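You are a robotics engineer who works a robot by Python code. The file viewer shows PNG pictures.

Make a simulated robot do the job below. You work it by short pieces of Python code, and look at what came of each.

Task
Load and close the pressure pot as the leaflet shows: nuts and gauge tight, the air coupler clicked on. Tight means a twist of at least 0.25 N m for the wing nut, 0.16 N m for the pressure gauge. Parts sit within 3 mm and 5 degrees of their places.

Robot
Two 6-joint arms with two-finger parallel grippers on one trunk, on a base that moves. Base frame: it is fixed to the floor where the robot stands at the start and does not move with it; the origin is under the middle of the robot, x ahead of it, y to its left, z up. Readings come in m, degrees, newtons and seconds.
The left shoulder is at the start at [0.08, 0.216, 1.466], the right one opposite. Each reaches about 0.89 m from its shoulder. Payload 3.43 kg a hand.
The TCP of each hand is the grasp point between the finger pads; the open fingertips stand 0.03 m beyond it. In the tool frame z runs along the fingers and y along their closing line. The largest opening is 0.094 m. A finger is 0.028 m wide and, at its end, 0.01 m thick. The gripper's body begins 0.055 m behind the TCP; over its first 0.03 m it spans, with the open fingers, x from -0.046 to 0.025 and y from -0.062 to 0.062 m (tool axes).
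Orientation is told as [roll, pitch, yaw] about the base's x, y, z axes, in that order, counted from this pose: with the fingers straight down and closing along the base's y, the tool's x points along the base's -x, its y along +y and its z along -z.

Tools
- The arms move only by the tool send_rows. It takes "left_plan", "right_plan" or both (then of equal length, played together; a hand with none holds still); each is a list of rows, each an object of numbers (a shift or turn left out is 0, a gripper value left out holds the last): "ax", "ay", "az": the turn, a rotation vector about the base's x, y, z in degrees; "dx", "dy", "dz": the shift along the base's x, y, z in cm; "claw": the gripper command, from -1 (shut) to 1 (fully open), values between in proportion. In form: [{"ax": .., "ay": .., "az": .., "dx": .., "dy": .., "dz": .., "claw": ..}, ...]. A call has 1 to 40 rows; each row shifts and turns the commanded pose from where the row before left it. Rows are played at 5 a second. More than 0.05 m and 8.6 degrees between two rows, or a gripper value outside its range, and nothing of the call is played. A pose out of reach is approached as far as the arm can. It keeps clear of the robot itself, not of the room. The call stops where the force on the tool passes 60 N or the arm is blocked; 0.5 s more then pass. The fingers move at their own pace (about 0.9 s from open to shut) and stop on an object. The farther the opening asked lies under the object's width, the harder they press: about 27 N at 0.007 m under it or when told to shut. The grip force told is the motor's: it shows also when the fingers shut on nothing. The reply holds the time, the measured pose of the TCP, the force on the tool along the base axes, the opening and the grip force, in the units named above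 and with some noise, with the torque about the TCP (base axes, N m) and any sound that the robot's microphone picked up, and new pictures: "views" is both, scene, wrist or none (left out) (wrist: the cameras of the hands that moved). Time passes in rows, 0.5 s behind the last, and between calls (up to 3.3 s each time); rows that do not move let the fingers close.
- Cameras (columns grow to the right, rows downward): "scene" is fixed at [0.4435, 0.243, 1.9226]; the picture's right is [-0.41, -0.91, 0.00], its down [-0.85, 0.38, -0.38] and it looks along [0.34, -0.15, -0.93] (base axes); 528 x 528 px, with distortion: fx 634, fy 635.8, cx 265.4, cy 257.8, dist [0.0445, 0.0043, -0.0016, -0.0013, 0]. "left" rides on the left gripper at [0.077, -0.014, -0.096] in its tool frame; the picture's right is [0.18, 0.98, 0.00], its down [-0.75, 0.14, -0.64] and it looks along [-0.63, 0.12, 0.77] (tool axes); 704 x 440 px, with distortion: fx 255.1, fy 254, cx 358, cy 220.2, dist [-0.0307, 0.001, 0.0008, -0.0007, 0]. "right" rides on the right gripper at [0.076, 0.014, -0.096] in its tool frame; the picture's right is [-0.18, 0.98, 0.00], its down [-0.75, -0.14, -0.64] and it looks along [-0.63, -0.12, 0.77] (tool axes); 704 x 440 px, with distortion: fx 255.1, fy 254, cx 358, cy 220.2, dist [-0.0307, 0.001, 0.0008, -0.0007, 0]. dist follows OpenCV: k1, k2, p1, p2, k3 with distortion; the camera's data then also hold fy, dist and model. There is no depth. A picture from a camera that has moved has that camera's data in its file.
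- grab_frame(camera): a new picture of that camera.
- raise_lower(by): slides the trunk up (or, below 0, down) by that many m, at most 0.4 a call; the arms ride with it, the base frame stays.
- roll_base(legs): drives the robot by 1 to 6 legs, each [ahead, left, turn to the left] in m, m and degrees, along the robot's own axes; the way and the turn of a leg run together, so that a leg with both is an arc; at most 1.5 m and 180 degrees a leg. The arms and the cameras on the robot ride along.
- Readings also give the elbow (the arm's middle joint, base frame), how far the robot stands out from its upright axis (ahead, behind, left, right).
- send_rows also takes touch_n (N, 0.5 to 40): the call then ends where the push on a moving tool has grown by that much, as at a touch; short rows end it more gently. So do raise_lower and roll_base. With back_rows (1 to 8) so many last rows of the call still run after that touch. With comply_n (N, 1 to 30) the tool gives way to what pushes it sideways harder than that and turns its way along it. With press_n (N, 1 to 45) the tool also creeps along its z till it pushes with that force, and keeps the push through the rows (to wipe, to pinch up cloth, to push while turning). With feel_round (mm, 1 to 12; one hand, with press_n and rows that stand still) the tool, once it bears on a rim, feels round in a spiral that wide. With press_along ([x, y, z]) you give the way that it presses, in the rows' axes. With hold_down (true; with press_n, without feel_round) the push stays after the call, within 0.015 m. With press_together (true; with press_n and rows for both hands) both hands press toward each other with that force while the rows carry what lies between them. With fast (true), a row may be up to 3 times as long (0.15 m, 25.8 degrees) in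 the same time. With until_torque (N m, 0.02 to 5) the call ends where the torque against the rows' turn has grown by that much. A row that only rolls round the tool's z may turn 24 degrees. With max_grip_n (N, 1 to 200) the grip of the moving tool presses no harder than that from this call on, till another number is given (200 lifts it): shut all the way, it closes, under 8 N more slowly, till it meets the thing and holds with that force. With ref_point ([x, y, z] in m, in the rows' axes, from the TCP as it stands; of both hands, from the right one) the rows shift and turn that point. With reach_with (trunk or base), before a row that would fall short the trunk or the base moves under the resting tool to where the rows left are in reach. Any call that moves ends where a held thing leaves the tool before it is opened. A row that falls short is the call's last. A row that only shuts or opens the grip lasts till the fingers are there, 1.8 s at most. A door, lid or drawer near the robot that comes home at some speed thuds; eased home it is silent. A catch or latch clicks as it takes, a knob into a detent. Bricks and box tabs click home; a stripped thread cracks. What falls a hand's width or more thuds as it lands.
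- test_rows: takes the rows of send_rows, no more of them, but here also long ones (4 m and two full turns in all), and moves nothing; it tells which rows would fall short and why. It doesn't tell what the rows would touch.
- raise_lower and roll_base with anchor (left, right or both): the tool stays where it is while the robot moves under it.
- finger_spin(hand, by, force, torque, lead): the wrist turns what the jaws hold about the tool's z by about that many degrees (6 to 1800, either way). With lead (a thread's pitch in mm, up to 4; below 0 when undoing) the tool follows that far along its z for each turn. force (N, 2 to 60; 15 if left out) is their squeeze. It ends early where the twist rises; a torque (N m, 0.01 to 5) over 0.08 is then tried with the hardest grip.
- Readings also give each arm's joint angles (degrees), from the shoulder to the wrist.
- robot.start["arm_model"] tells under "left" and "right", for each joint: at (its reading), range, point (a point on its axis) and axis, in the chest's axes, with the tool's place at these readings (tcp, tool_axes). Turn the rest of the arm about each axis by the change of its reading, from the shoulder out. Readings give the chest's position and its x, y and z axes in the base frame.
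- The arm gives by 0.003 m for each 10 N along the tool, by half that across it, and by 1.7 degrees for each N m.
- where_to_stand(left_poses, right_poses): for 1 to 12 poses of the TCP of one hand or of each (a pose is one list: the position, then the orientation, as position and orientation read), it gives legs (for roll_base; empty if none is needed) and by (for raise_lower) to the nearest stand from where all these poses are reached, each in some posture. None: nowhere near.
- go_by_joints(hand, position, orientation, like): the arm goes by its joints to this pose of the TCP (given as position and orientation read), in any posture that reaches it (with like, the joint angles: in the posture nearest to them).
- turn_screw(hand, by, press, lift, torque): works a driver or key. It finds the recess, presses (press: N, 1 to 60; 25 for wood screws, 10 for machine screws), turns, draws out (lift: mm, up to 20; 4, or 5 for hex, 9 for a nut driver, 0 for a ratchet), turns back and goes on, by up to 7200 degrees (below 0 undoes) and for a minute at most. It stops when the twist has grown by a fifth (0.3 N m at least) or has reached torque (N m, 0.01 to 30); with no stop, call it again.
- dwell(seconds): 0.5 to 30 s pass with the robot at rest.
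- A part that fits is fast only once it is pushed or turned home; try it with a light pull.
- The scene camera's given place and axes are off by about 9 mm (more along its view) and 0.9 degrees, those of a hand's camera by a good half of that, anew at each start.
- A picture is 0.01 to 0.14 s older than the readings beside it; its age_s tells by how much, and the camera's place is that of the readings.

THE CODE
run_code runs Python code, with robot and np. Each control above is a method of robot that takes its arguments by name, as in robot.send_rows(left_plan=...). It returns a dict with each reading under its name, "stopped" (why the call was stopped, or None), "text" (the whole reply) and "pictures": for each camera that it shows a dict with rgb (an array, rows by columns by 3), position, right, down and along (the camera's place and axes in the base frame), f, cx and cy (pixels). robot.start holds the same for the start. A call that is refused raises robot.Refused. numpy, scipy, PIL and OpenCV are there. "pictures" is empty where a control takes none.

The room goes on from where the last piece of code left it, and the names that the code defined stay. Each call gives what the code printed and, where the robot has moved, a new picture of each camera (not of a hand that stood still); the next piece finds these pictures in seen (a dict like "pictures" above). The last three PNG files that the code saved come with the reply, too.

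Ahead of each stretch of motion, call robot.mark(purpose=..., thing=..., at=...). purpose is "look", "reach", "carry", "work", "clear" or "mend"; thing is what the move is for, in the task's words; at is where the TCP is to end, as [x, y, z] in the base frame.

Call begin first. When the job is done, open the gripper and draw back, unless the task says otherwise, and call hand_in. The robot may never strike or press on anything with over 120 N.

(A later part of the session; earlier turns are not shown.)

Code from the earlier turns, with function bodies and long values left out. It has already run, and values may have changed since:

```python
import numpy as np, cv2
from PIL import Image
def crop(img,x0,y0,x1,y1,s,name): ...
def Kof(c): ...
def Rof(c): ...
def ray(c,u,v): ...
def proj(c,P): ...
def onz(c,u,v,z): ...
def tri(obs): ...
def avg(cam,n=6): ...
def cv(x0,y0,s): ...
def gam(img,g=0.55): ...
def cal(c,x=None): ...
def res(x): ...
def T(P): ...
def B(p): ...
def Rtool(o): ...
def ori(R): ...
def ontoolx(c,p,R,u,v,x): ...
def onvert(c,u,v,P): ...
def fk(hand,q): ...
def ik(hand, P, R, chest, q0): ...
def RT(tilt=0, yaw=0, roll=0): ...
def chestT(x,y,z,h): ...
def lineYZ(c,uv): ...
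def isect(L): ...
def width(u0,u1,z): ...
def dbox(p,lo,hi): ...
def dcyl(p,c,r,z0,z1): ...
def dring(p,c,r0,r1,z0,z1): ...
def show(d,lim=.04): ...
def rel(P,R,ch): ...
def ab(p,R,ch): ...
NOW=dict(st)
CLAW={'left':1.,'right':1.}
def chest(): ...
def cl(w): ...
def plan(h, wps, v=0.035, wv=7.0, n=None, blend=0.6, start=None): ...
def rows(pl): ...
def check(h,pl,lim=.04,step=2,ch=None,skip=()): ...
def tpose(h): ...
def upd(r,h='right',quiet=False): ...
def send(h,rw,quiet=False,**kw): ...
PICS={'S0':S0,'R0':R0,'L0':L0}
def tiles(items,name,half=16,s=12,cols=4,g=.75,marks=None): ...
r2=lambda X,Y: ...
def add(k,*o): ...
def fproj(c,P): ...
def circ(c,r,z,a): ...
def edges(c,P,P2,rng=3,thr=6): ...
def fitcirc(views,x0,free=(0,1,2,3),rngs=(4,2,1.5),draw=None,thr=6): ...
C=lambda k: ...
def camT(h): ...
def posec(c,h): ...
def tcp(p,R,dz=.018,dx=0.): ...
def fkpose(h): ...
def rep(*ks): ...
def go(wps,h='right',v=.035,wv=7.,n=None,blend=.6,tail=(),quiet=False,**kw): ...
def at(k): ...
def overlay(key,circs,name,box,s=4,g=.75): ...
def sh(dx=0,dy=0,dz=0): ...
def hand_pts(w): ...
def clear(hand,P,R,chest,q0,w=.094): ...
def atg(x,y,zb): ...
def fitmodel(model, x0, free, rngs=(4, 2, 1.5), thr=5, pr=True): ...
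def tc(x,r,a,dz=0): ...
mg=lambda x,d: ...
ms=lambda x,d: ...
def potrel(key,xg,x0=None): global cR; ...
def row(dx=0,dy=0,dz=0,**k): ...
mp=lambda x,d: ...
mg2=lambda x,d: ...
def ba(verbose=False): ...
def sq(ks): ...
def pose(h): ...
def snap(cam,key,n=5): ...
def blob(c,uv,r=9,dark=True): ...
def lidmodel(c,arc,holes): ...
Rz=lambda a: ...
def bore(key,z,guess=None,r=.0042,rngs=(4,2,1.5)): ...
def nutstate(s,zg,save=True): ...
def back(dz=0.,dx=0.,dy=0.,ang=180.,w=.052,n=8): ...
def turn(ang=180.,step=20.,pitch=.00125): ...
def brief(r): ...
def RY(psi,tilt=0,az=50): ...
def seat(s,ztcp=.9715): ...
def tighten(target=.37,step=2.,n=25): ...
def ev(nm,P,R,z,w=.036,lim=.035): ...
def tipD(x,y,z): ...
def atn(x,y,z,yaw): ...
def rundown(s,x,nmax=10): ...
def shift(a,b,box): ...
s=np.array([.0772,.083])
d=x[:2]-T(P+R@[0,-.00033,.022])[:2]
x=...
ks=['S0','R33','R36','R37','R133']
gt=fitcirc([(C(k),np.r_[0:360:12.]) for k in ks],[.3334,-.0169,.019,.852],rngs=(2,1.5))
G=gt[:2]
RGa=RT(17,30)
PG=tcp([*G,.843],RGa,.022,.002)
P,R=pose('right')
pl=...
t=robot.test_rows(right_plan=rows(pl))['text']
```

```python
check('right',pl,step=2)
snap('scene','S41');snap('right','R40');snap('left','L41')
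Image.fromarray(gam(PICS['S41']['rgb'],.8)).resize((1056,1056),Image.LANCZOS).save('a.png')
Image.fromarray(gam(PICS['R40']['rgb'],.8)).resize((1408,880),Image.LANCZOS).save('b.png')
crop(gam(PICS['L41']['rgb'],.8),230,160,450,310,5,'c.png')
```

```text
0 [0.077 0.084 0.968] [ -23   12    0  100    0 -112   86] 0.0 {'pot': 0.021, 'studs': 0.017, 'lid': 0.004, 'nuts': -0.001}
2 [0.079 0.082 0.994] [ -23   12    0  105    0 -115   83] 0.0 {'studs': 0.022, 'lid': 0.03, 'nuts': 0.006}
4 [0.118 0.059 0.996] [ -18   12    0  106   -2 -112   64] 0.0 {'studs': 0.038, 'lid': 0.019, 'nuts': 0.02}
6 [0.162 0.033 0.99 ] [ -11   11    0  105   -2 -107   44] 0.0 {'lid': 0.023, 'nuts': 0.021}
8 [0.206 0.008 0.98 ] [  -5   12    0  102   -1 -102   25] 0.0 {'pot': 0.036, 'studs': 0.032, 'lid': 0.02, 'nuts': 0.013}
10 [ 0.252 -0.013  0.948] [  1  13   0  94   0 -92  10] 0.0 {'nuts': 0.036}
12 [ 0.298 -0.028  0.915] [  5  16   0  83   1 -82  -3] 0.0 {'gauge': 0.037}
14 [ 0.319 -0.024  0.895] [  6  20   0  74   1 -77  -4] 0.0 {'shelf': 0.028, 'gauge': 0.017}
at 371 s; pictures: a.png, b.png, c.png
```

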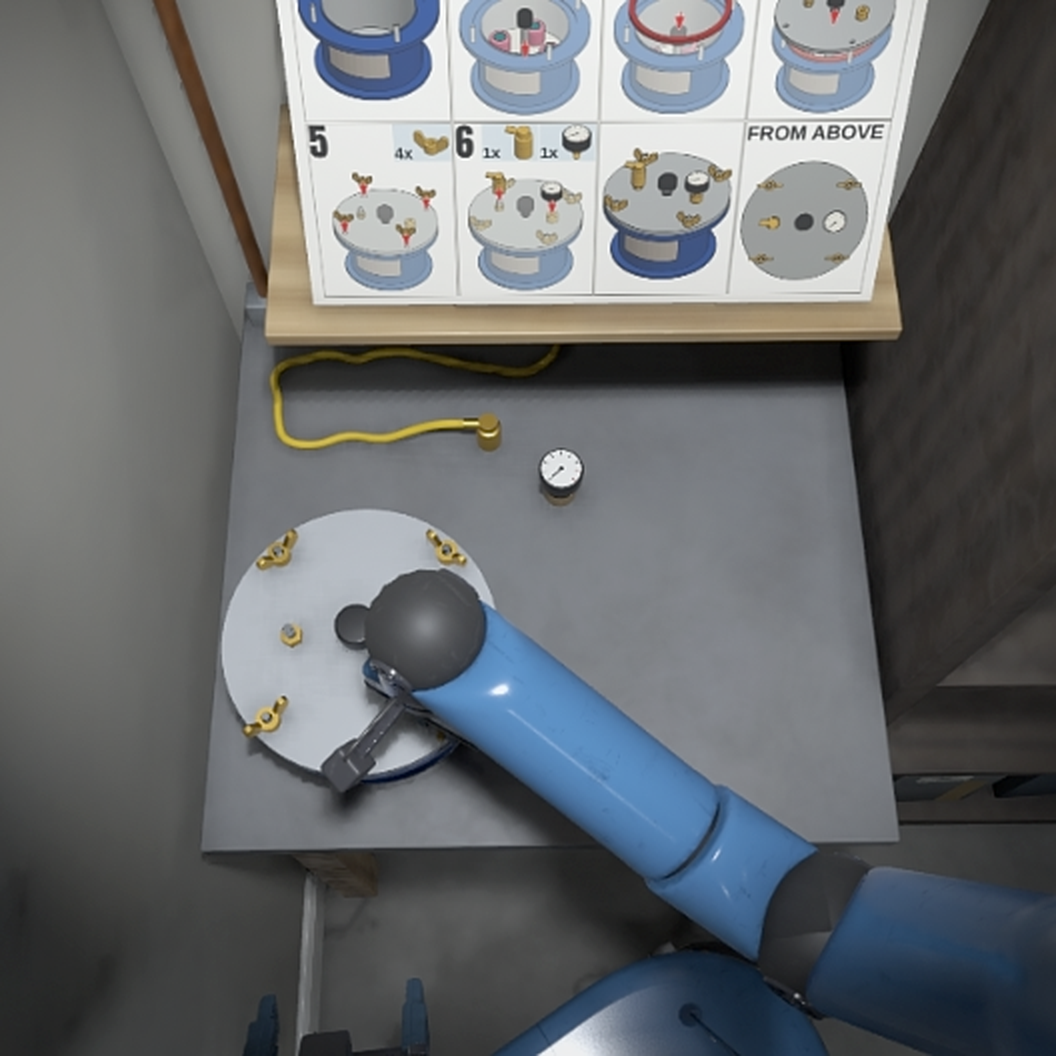

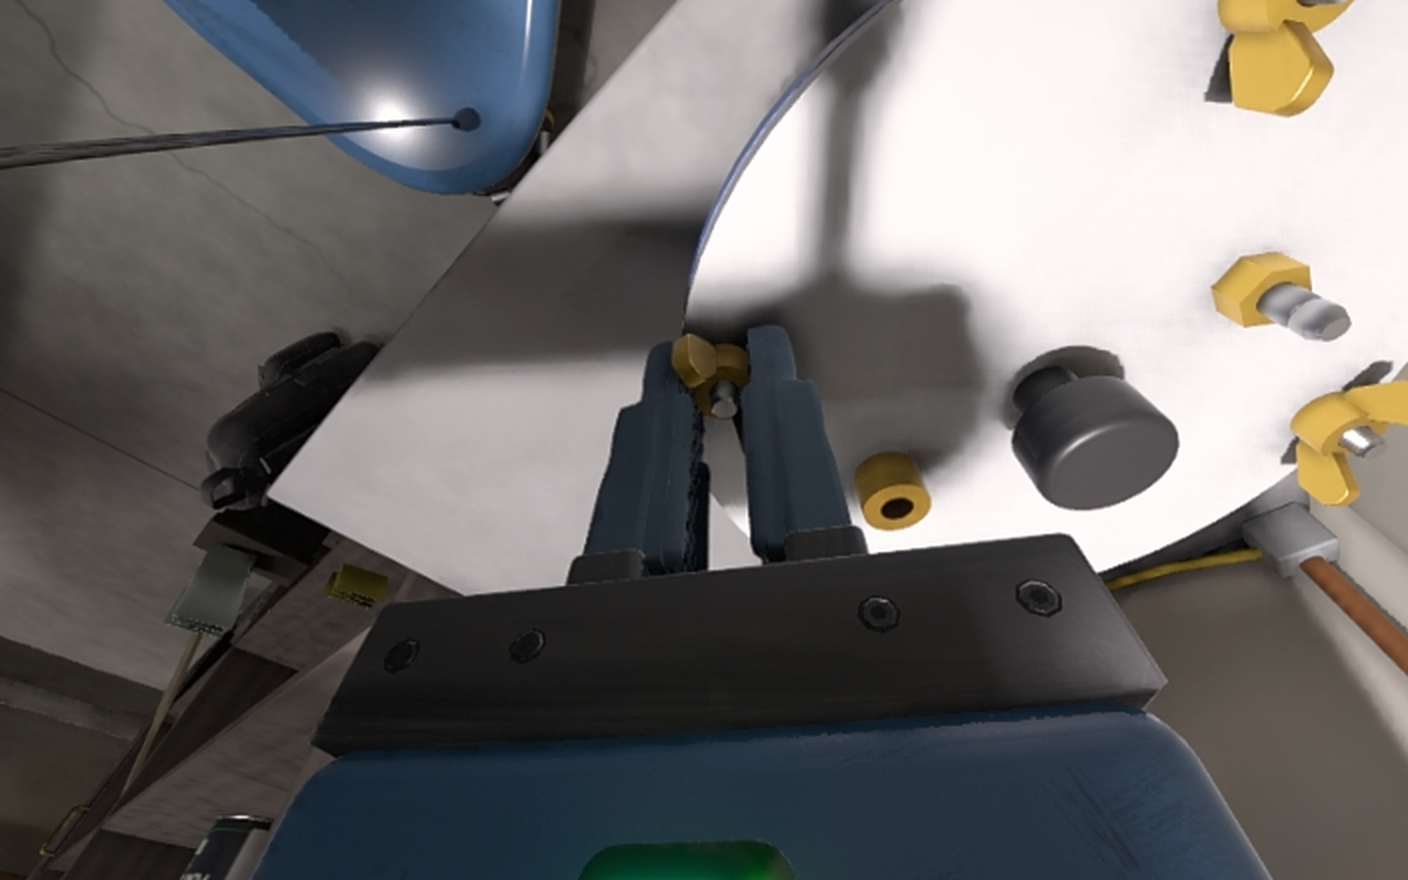

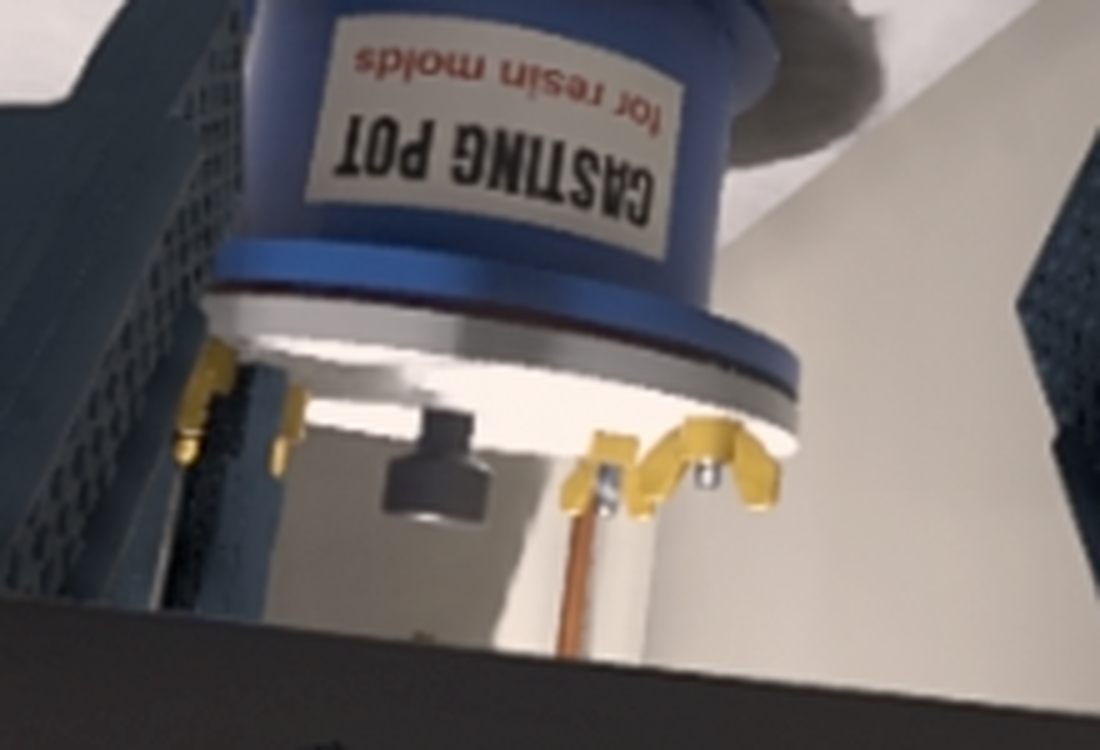

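```python
robot.mark(purpose='clear',thing='wing nut',at=[float(v) for v in pl[0][2]])
rw=rows(pl)
r=send('right',[dict(claw=cl(.04))])
robot.mark(purpose='reach',thing='pressure gauge',at=[float(v) for v in PG])
r=send('right',rw)
snap('right','R41');snap('scene','S42');snap('left','L42')
Image.fromarray(gam(PICS['R41']['rgb'],.8)).resize((1408,880),Image.LANCZOS).save('a.png')
overlay('R41',[[*G,.021,.853],[*G,.021,.833]],'b.png',(280,120,440,260),6)
```

```text
t 371.9 stop: None [0.0771 0.0837 0.9674] [  0.    0.2 -30.7] F [0.1, 0.0, 0.2] M [-0.03, 0.01, -0.01] w 0.0403 0.1 {'left_mean force': [0.21, -0.41, 0.25], 'right_mean force': [-0.3, 0.25, 0.59], "right joints allow a turn about the tool's z of": [80.0, -250.0]}
t 375.1 stop: None [ 0.3192 -0.023   0.8943] [  0.  -17.1  29.6] F [0.3, -0.4, -0.3] M [-0.01, 0.01, 0.05] w 0.0604 0.1 {"right joints allow a turn about the tool's z of": [170.0, -160.0]}
at 375 s; pictures: scene, right, a.png, b.png
```

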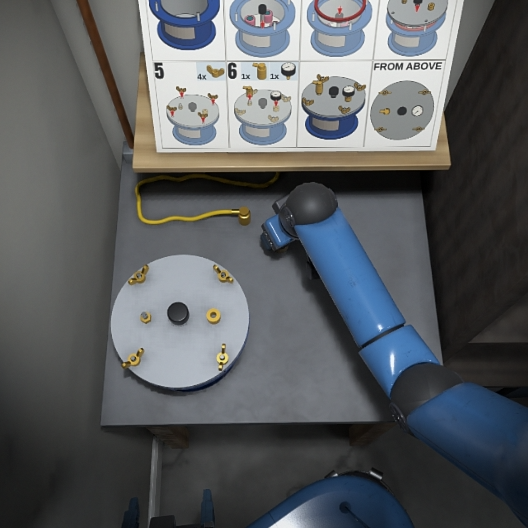

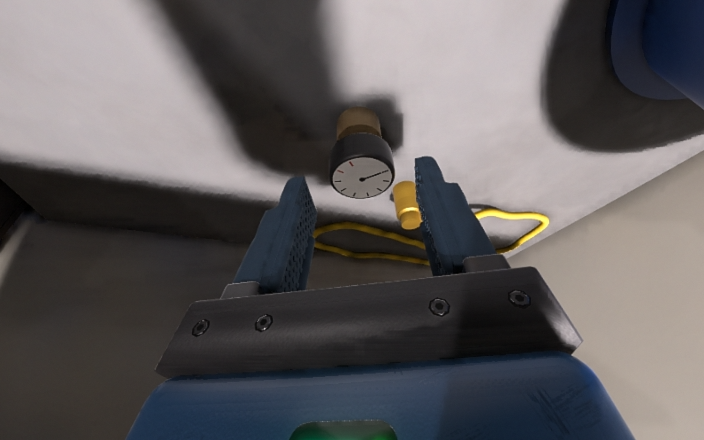

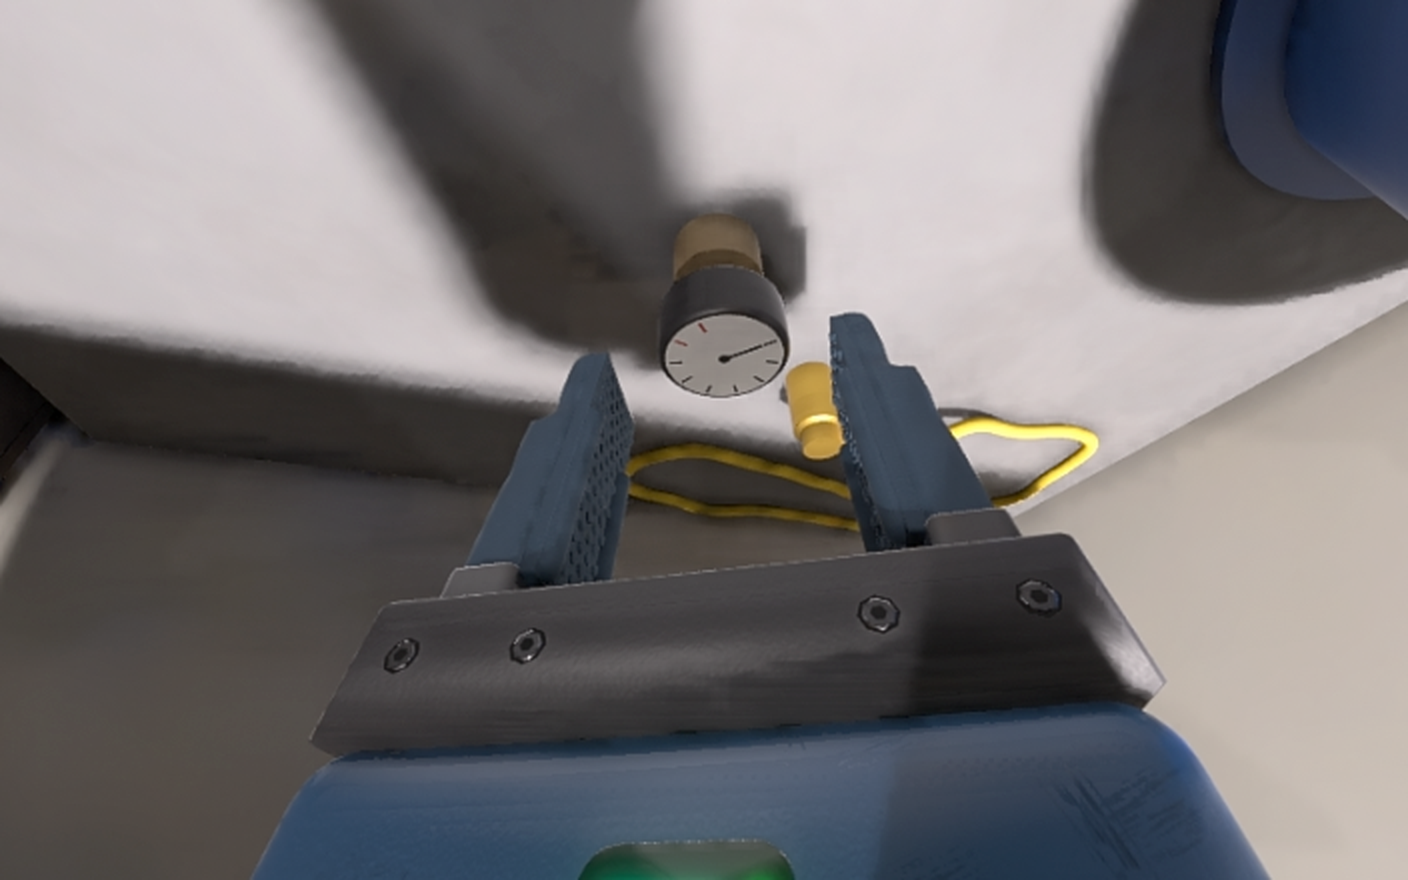

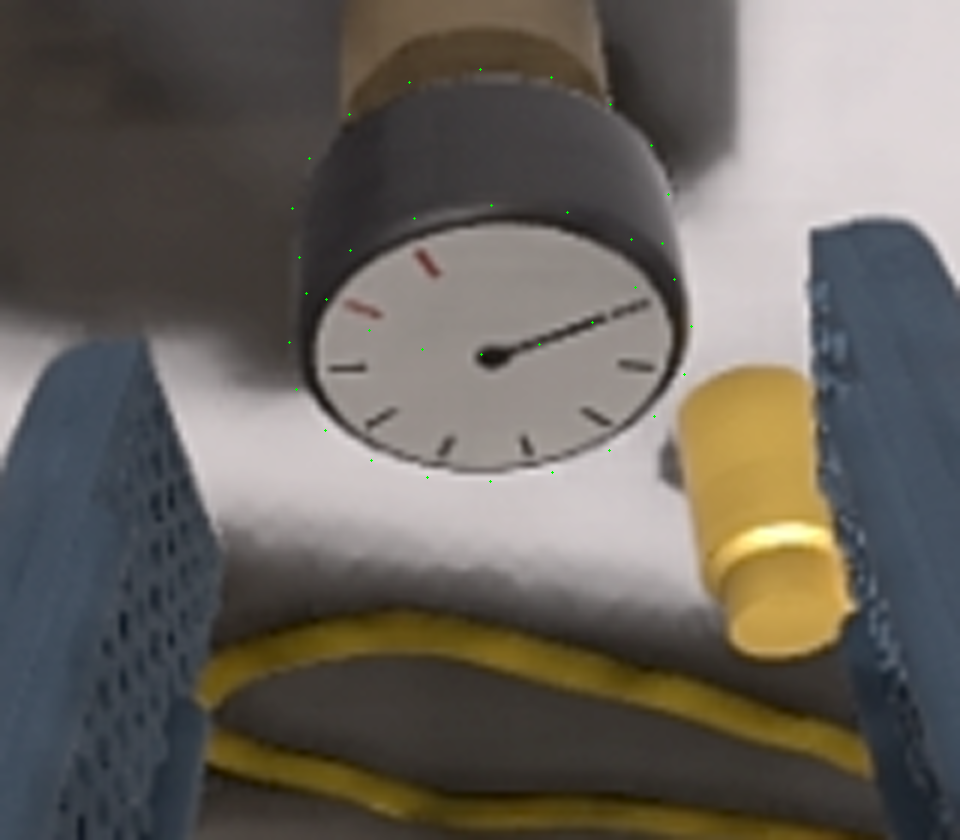

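```python
A=np.arange(0,360,8.)
g1=fitcirc([(C('R41'),A)],[*G,.0186,.853],free=(0,1,2))
g2=fitcirc([(C('R41'),A),(C('S41'),A)],[*G,.0186,.853])
g3=fitcirc([(C('S41'),A)],[*G,.0186,.853],free=(0,1,2))
b1=fitcirc([(C('R40'),A)],[.1467,.0993,.0053,.95],free=(0,1,2),rngs=(3,2,1.5))
b2=fitcirc([(C('R40'),A),(C('S42'),A)],[.1467,.0993,.0053,.95],rngs=(2,1.5,1.5))
overlay('S42',[[.1467,.0993,.0053,.95],[.1467,.0993,.011,.95],[.147,.2087,.004,.958],[.147,.1537,.112,.934]],'a.png',(100,245,260,400),6)
overlay('R40',[[.1467,.0993,.0053,.95],[.1467,.0993,.011,.95],[.147,.2087,.004,.958],[.147,.2087,.009,.934]],'b.png',(400,100,704,300),4)
overlay('L42',[[.1467,.0993,.0053,.95],[.1467,.0993,.011,.95],[.147,.2087,.004,.958],[.147,.2087,.009,.934]],'c.png',(260,200,410,290),8)
```

```text
[ 0.3328 -0.0157  0.019   0.853 ] n 44 med 0.22
[ 0.3325 -0.016   0.0189  0.8533] n 89 med 0.2
[ 0.333  -0.0163  0.0186  0.853 ] n 45 med 0.09
[0.1455 0.0991 0.0051 0.95  ] n 45 med 0.1
[0.1484 0.0984 0.0052 0.9476] n 90 med 0.1
at 375 s; pictures: a.png, b.png, c.png
```

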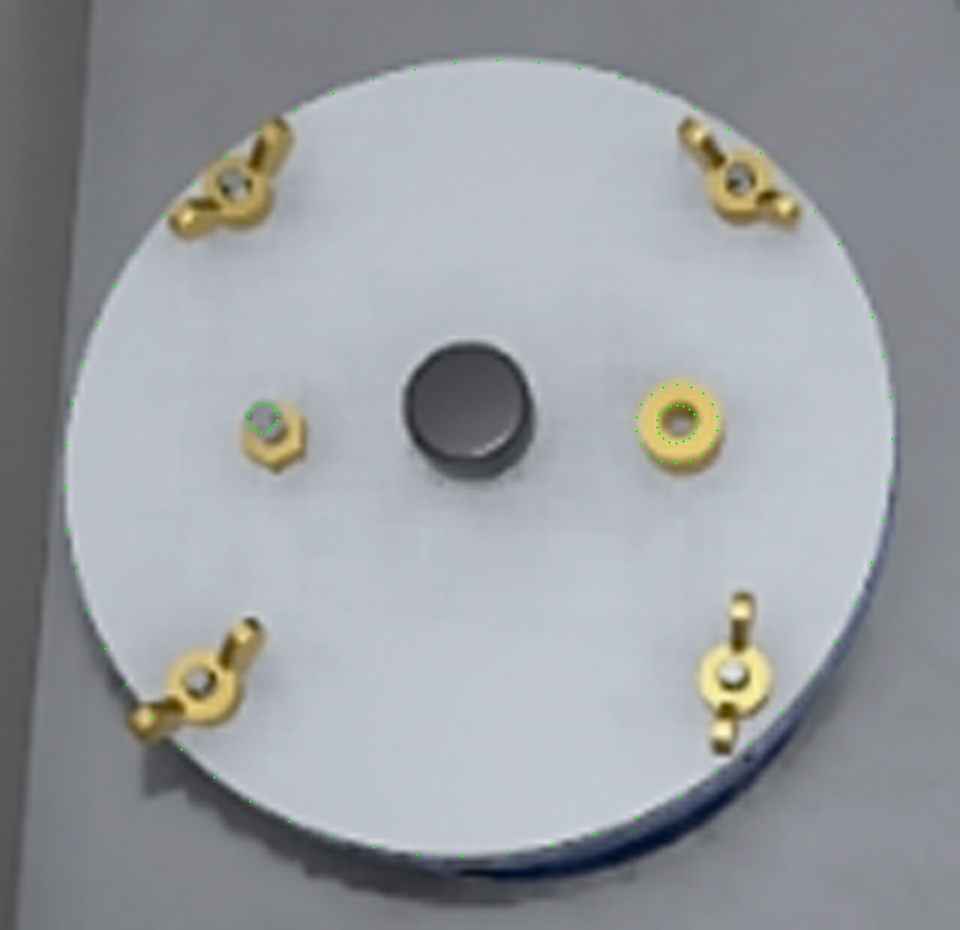

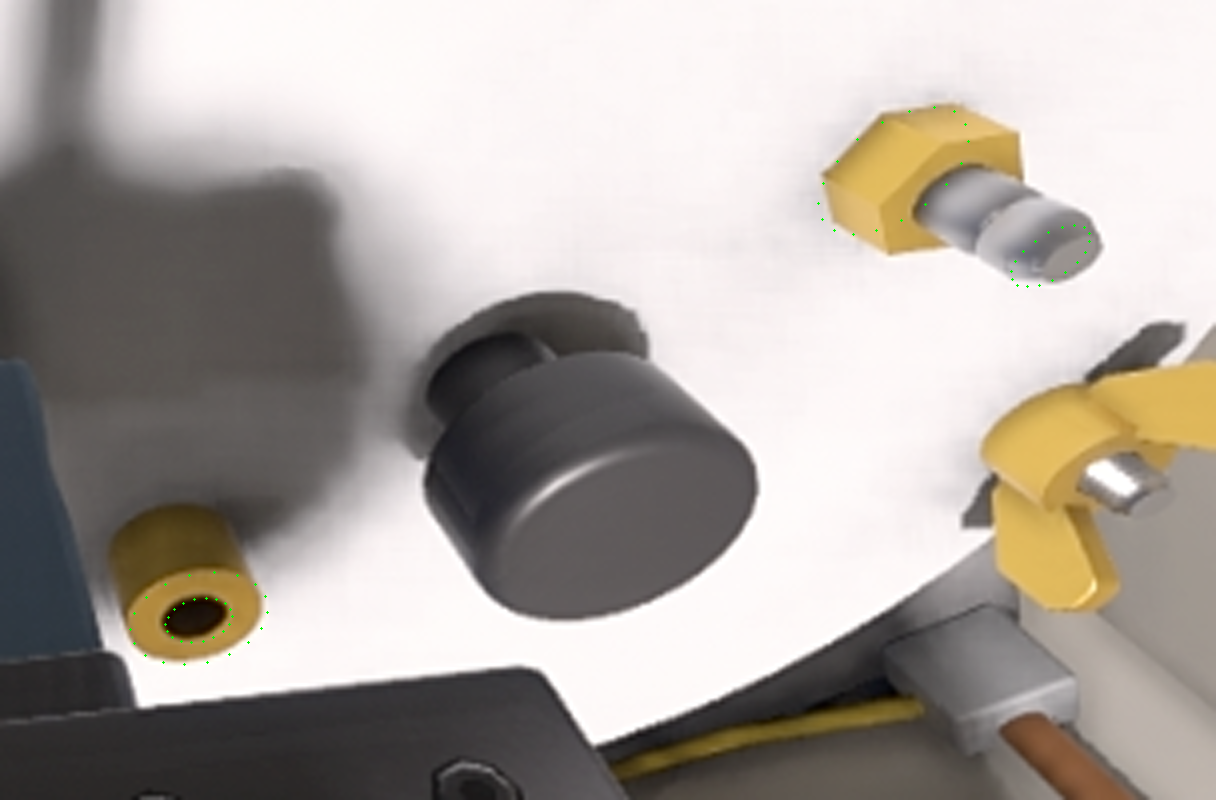

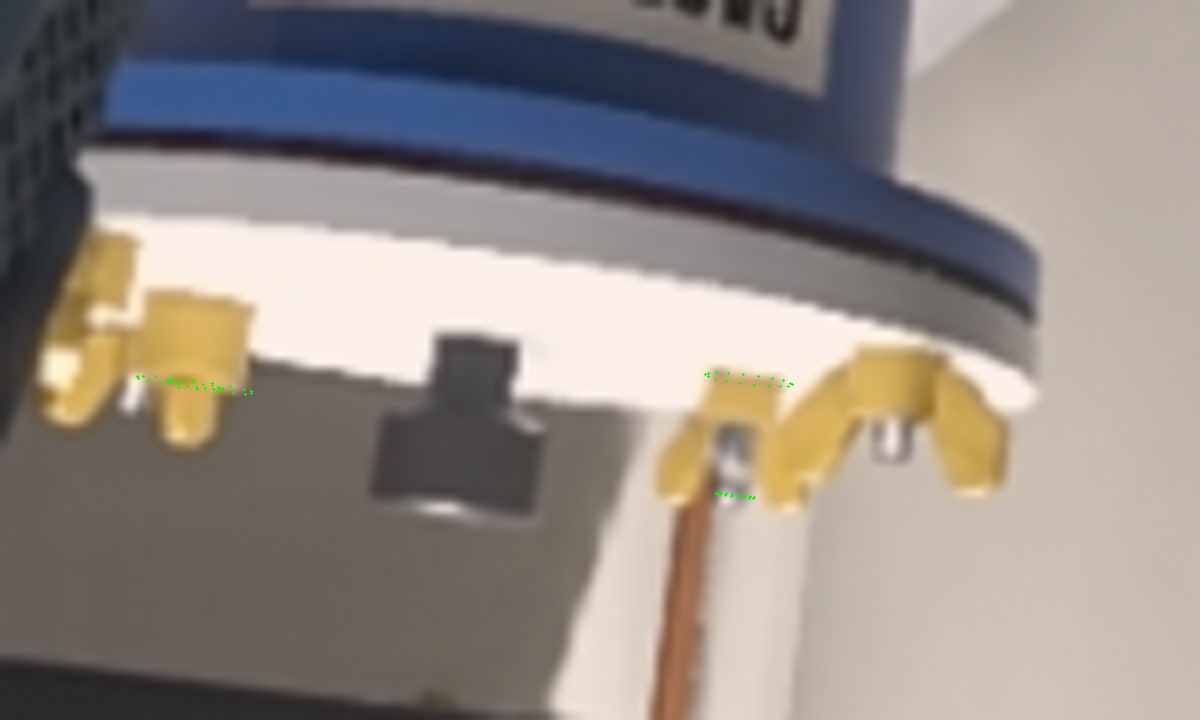

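```python
G=np.array([.3326,-.0159]);PG=tcp([*G,.8455],RGa,.022,.001)
ev('g',PG,RGa,chest()[2],.06)
robot.mark(purpose='reach',thing='pressure gauge',at=[float(v) for v in PG])
r=go([(PG,RGa,.058)],v=.012,tail=[dict(),dict(claw=-1)])
snap('right','R42')
overlay('R42',[[*G,.019,.853]],'a.png',(260,110,460,310),5)
g4=fitcirc([(C('R42'),A)],[*G,.019,.853],free=(0,1,3))
```

```text
g 1.4321 [  6  22   0  66   1 -71  -4] 0.0 {'shelf': 0.023, 'gauge': 0.007} [-0.01 -0.19  1.11] [ 0.276 -0.049  1.063]
t 377.3 stop: None [ 0.3277 -0.0197  0.8662] [ -0.  -16.9  30.2] F [-0.1, -0.7, 0.4] M [0.03, 0.01, -0.04] w 0.0406 27.2 {'left_mean force': [-0.04, 0.03, 0.1], 'right_mean force': [-0.15, 0.16, 0.1], "right joints allow a turn about the tool's z of": [170.0, -160.0]}
[ 0.3343 -0.0162  0.019   0.8524] n 45 med 0.18
at 377 s; pictures: scene, right, a.png
```

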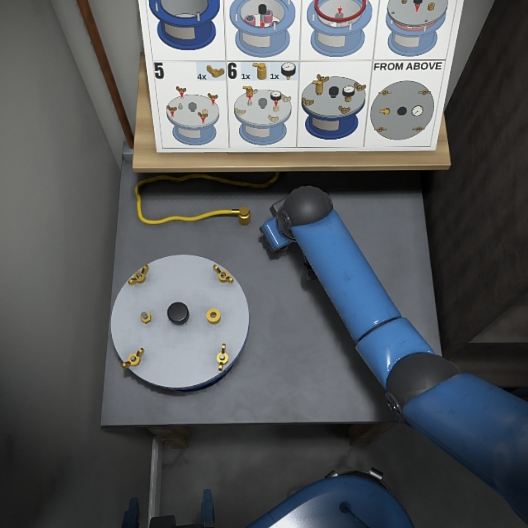

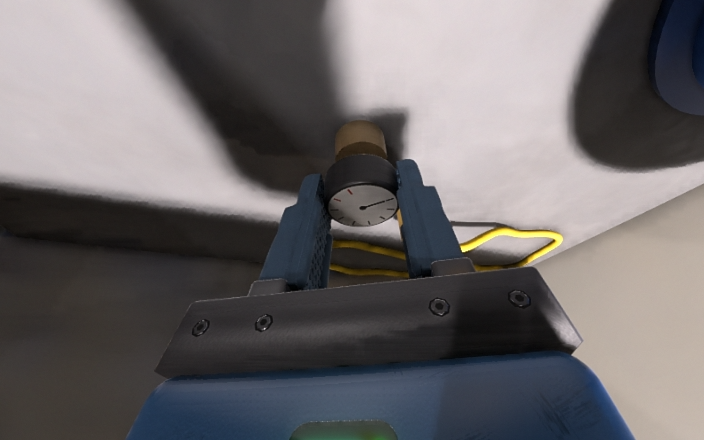

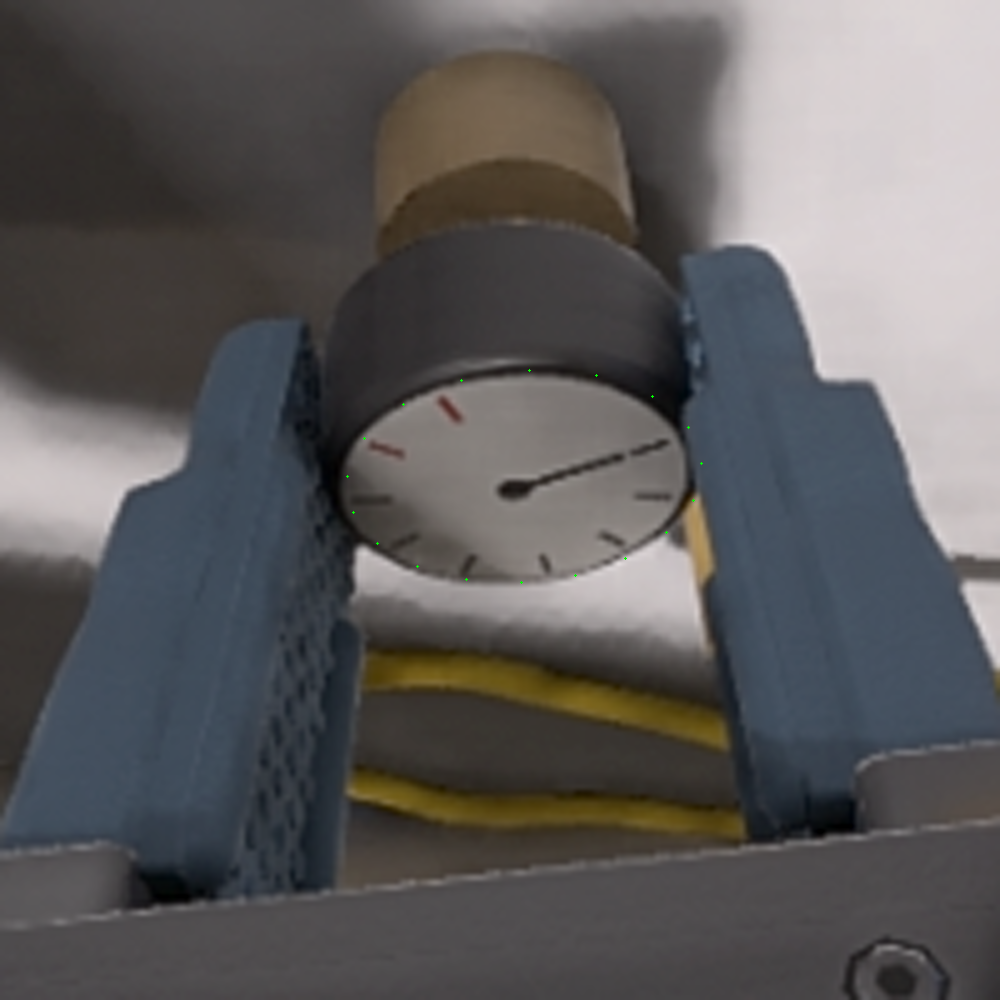

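```python
g4=fitcirc([(C('R42'),A)],[*G,.019,.853],free=(0,1,2))
c=PICS['R42'];GH=c['Rt'].T@(B([g4[0],g4[1],.853])-c['tcp']);GAX=c['Rt'].T@np.array([0,0,-1.]);print(GH,GAX)
P,R=pose('right')
for dz in (.015,.03): ev('g',P+[0,0,dz],R,chest()[2]+dz,.041)
ch=chest();ch[2]+=.03;q,e,d,j=clear('right',P+[0,0,.03],R,ch,NOW['right_joint angles'],.041)
if show(d,.05).get('shelf',1)>.012:
    robot.mark(purpose='carry',thing='pressure gauge',at=[float(v) for v in B([.1467,.0993,.988])-R@GH])
    r=upd(robot.raise_lower(by=.03))
    print(chest())
    snap('right','R43');snap('left','L43')
    crop(gam(PICS['R43']['rgb'],.75),260,70,460,270,5,'a.png')
```

```text
[ 0.3336 -0.0165  0.0189  0.853 ] n 45 med 0.18
[-0.00257928 -0.00021237  0.01453872] [0.29089818 0.00005813 0.95675402]
g 1.4470999999999998 [  6  22   0  66   1 -71  -4] 0.0 {'shelf': 0.02, 'gauge': -0.001} [-0.01 -0.19  1.13] [ 0.276 -0.05   1.077]
g 1.4621 [  6  22   0  66   1 -71  -4] 0.0 {'shelf': 0.02, 'gauge': 0.012} [-0.01 -0.19  1.14] [ 0.276 -0.05   1.092]
t 378.4 stop: None [ 0.3284 -0.0193  0.8956] [  0.  -16.9  30.2] F [0.9, 0.4, 0.1] M [0.02, -0.01, -0.04] w 0.0406 26.9 {}
[0.213      0.1802     1.461      9.41616608]
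at 378 s; pictures: scene, right, left, a.png
```

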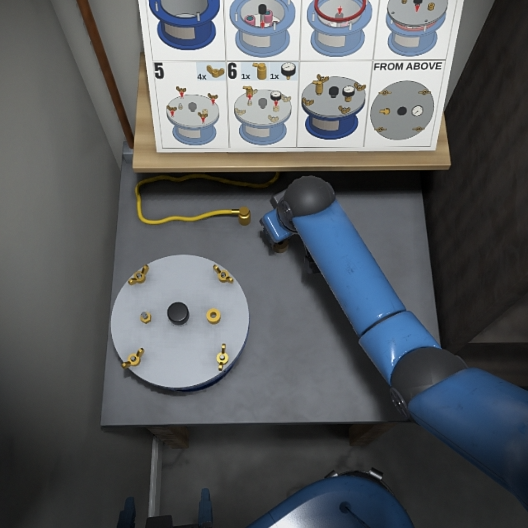

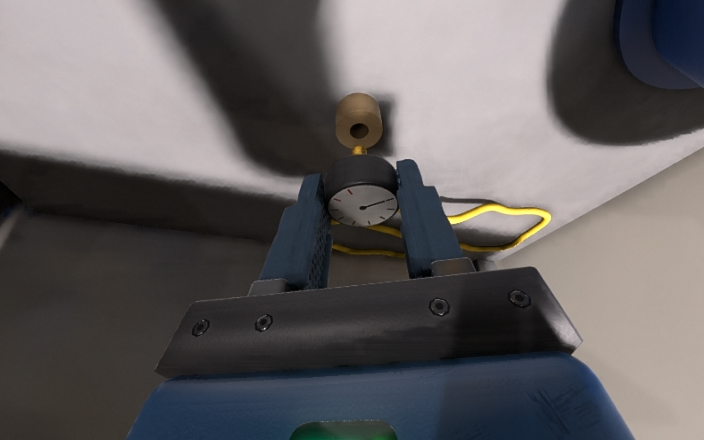

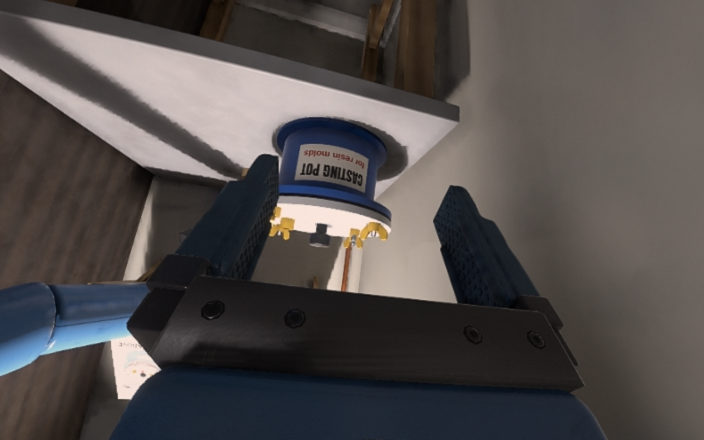

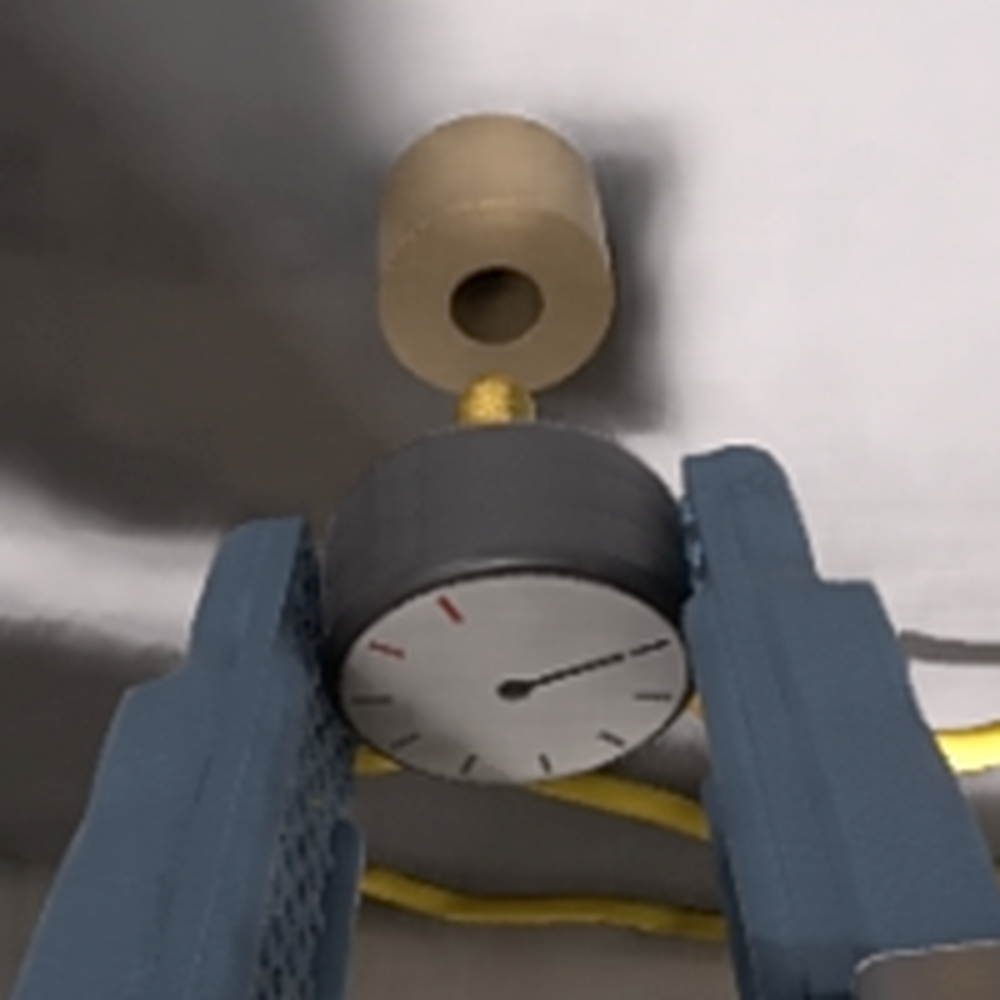

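```python
c=PICS['R43'];gt=T(c['tcp']+c['Rt']@GH);print(gt)
h1=fitcirc([(C('R43'),A)],[*G,.006,.82],free=(0,1,2))
for L_ in (.04,.044,.048,.052):
    p=fproj(C('R43'),circ(gt,.004,gt[2]-L_,np.arange(0,360,10.)));print(L_,p[:,1].min(),p[:,0].min(),p[:,0].max())
overlay('R43',[[*gt[:2],.019,gt[2]],[*gt[:2],.005,gt[2]-.044],[*gt[:2],.021,gt[2]-.018],h1,[*h1[:2],.015,.82],[*h1[:2],.015,.798]],'a.png',(310,80,410,230),8)
BOSS=np.array([.1467,.099])
for yaw in (30,50,70):
    R_=RT(17,yaw)
    for a in (0,-45,-90,-135,-180):
        R2=Rz(a)@R_;ev((yaw,a),B([*BOSS,.99])-R2@GH,R2,1.461,.041)
```

```text
[ 0.33427158 -0.01614503  0.88240948]
[ 0.3314 -0.0162  0.0062  0.82  ] n 45 med 0.01
0.04 152.01230483318994 352.6720394028394 365.40539267313005
0.044 147.66792753845476 352.451709243203 365.0081170119489
0.048 143.4470255795069 352.2374371129802 364.6215330264404
0.052 139.34462135976565 352.0289869849913 364.2452338133284
(30, 0) 1.461 [-21  11   0 101  -7 -97  21] 0.0 {'lid': 0.011, 'nuts': 0.031} [-0.1  -0.18  1.11] [0.089 0.066 1.199]
(30, -45) 1.461 [ -25   17    0   93  -17 -104   67] 0.0 {'lid': 0.007, 'nuts': 0.033} [-0.09 -0.15  1.13] [0.082 0.116 1.199]
(30, -90) 1.461 [ -25   25    0   81  -16 -113  111] 0.0 {'lid': 0.017, 'nuts': 0.024} [-0.06 -0.11  1.15] [0.114 0.157 1.199]
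(30, -135) 1.461 [ -21   32    0   68   -7 -115  155] 11.2 {'lid': 0.024, 'nuts': 0.025} [-0.03 -0.09  1.17] [0.167 0.166 1.191]
(30, -180) 1.461 [ -15   32    0   67    6 -115 -161] 12.4 {'lid': 0.008, 'nuts': 0.029} [-0.01 -0.1   1.17] [0.207 0.136 1.191]
(50, 0) 1.461 [-18  10   0 102   0 -96   0] 0.0 {'lid': 0.015, 'nuts': 0.028} [-0.1  -0.19  1.11] [0.104 0.048 1.199]
(50, -45) 1.461 [ -24   14    0   98  -13 -100   47] 0.0 {'lid': 0.01} [-0.09 -0.16  1.12] [0.08  0.093 1.199]
(50, -90) 1.461 [ -26   21    0   86  -18 -109   92] 0.0 {'lid': 0.01, 'nuts': 0.026} [-0.07 -0.12  1.14] [0.096 0.142 1.199]
(50, -135) 1.461 [ -23   29    0   74  -12 -115  136] 4.6 {'lid': 0.026, 'nuts': 0.027} [-0.04 -0.09  1.16] [0.142 0.166 1.196]
(50, -180) 1.461 [ -16   33    0   66   -1 -115  172] 37.1 {'lid': 0.014, 'nuts': 0.025} [-0.01 -0.09  1.18] [0.205 0.143 1.19 ]
(70, 0) 1.461 [-14  11   0 101   7 -97 -22] 0.0 {'lid': 0.023, 'nuts': 0.025} [-0.09 -0.19  1.11] [0.124 0.036 1.199]
(70, -45) 1.461 [-21  11   0 101  -8 -97  26] 0.0 {'lid': 0.011, 'nuts': 0.032} [-0.1  -0.18  1.11] [0.086 0.071 1.199]
(70, -90) 1.461 [ -25   18    0   92  -17 -105   72] 0.0 {'lid': 0.007, 'nuts': 0.031} [-0.08 -0.14  1.13] [0.084 0.122 1.199]
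(70, -135) 1.461 [ -24   26    0   79  -16 -114  116] 0.0 {'lid': 0.02, 'nuts': 0.024} [-0.06 -0.1   1.15] [0.119 0.159 1.199]
(70, -180) 1.461 [ -20   32    0   67   -6 -115  160] 12.2 {'lid': 0.022, 'nuts': 0.025} [-0.02 -0.09  1.17] [0.173 0.165 1.191]
at 378 s; pictures: a.png
```

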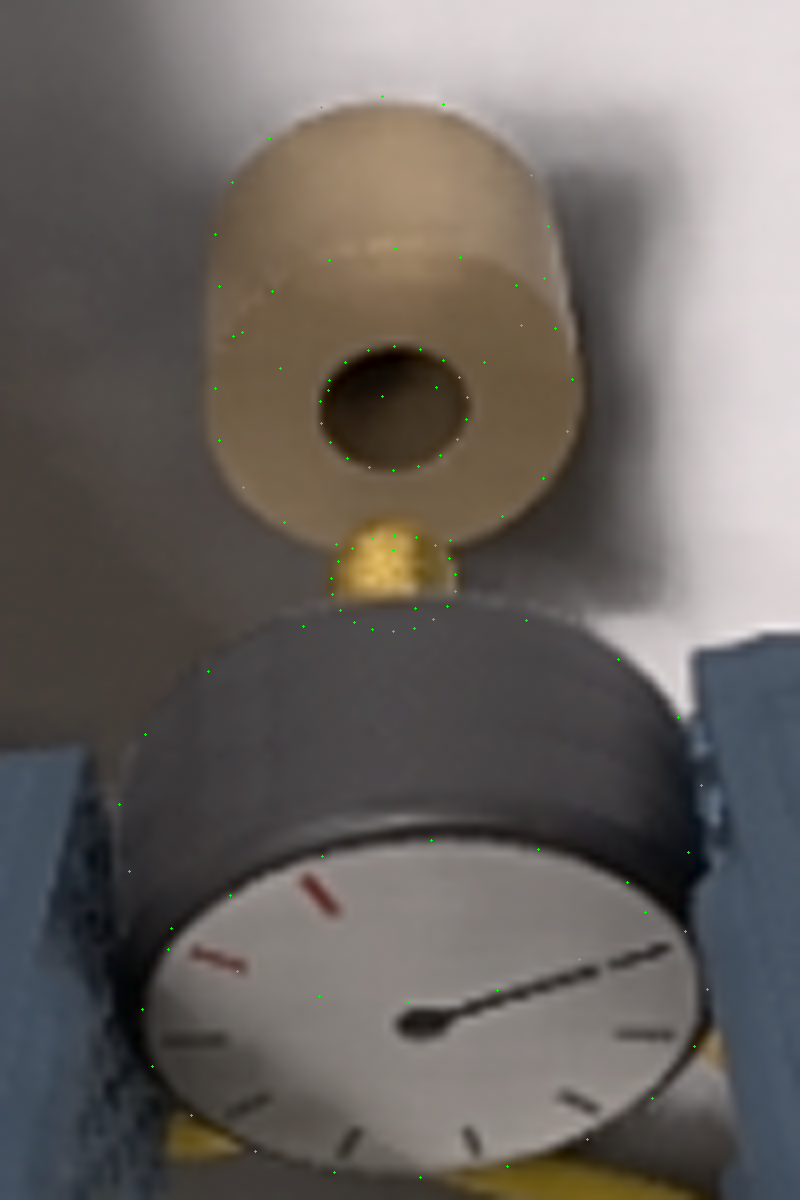

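```python
def gp(p,R): return B(p)-R@GH
RB=RT(17,60)
wps=[(gp([.295,-.012,.955],RT(17,36)),RT(17,36),None),(gp([.215,.035,1.03],RT(17,50)),RT(17,50),None),(gp([.152,.094,1.022],RB),RB,None),(gp([*BOSS,1.005],RB),RB,None)]
pl=plan('right',wps,v=.03);check('right',pl,lim=.05,step=1,skip=('gauge',))
for P,R in zip(pl[0],pl[1]): print(T(P+R.as_matrix()@(GH+.048*GAX)).round(3),end=' ')
print(robot.test_rows(right_plan=rows(pl))['text'])
```

```text
0 [ 0.328 -0.019  0.896] [  6  22   0  66   1 -71  -4] 0.0 {'shelf': 0.019, 'leaf': 0.048}
1 [ 0.325 -0.019  0.902] [  6  22   0  68   1 -73  -5] 0.0 {'shelf': 0.019}
2 [ 0.315 -0.018  0.92 ] [  5  20   0  74   2 -77  -6] 0.0 {'shelf': 0.024}
3 [ 0.302 -0.017  0.944] [  5  18   0  81   2 -82  -7] 0.0 {'shelf': 0.021}
4 [ 0.288 -0.013  0.967] [  4  16   0  87   2 -87  -8] 0.0 {'shelf': 0.02}
5 [ 0.27  -0.005  0.986] [  2  15   0  92   3 -91  -9] 0.0 {'shelf': 0.031}
6 [0.252 0.006 1.004] [  0  14   0  97   3 -95 -10] 0.0 {'shelf': 0.045}
7 [0.234 0.017 1.021] [ -2  14   0 101   4 -98 -11] 0.0 {}
8 [0.215 0.029 1.036] [  -4   13    0  104    4 -101  -12] 0.0 {}
9 [0.195 0.045 1.04 ] [  -7   13    0  106    4 -102  -12] 0.0 {}
10 [0.175 0.063 1.038] [ -10   12    0  106    4 -102  -12] 0.0 {}
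11 [0.157 0.081 1.033] [ -14   12    0  106    4 -101  -12] 0.0 {}
12 [0.146 0.091 1.023] [-15  12   0 104   4 -99 -11] 0.0 {'lid': 0.038}
13 [0.143 0.093 1.018] [-16  11   0 104   4 -98 -11] 0.0 {'lid': 0.033, 'nuts': 0.047}
[ 0.334 -0.016  0.834] [ 0.331 -0.016  0.841] [ 0.321 -0.015  0.859] [ 0.308 -0.013  0.883] [ 0.293 -0.009  0.906] [ 0.276 -0.001  0.925] [0.257 0.01  0.943] [0.238 0.021 0.96 ] [0.219 0.034 0.975] [0.2   0.05  0.979] [0.179 0.069 0.977] [0.16  0.086 0.972] [0.15  0.096 0.962] [0.147 0.099 0.957] every row is in reach
at 378 s; pictures: scene
```

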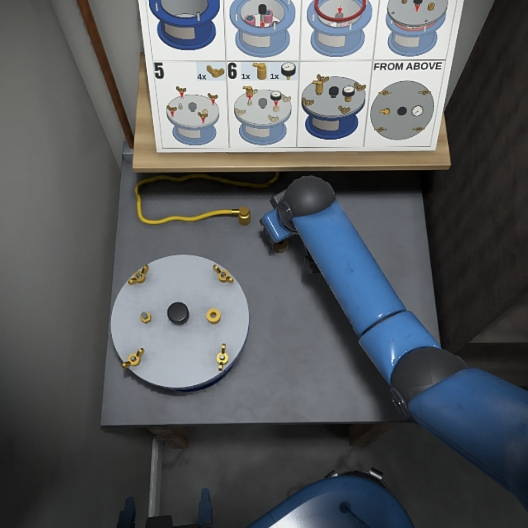

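```python
robot.mark(purpose='carry',thing='pressure gauge',at=[float(v) for v in gp([*BOSS,.99],RB)])
r=send('right',rows(pl))
snap('right','R44');snap('left','L44');snap('scene','S44')
c=PICS['R44'];gt=T(c['tcp']+c['Rt']@GH);print(gt)
for z in (.948,.949,.95): b1=fitcirc([(C('R44'),A)],[*BOSS,.0052,z],free=(0,1,2),rngs=(3,2,1.5))
cs=[[*gt[:2],.019,gt[2]],[*gt[:2],.005,gt[2]-.044],[*BOSS,.0053,.949],[*BOSS,.011,.949],[*BOSS,.011,.934]]
overlay('R44',cs,'a.png',(310,90,410,230),8)
overlay('L44',cs,'b.png',(250,200,350,290),10)
```

```text
t 381.3 stop: None [0.1435 0.0931 1.0187] [  0.2 -17.1  59.7] F [0.4, -0.2, -0.8] M [-0.03, 0.0, 0.0] w 0.0406 26.9 {"right joints allow a turn about the tool's z of": [180.0, -160.0]}
[0.14703719 0.0988279  1.00556439]
[0.1472 0.0999 0.0052 0.948 ] n 45 med 0.01
[0.1467 0.0993 0.0052 0.949 ] n 45 med 0.07
[0.1462 0.0986 0.0051 0.95  ] n 45 med 0.02
at 381 s; pictures: scene, right, a.png, b.png
```

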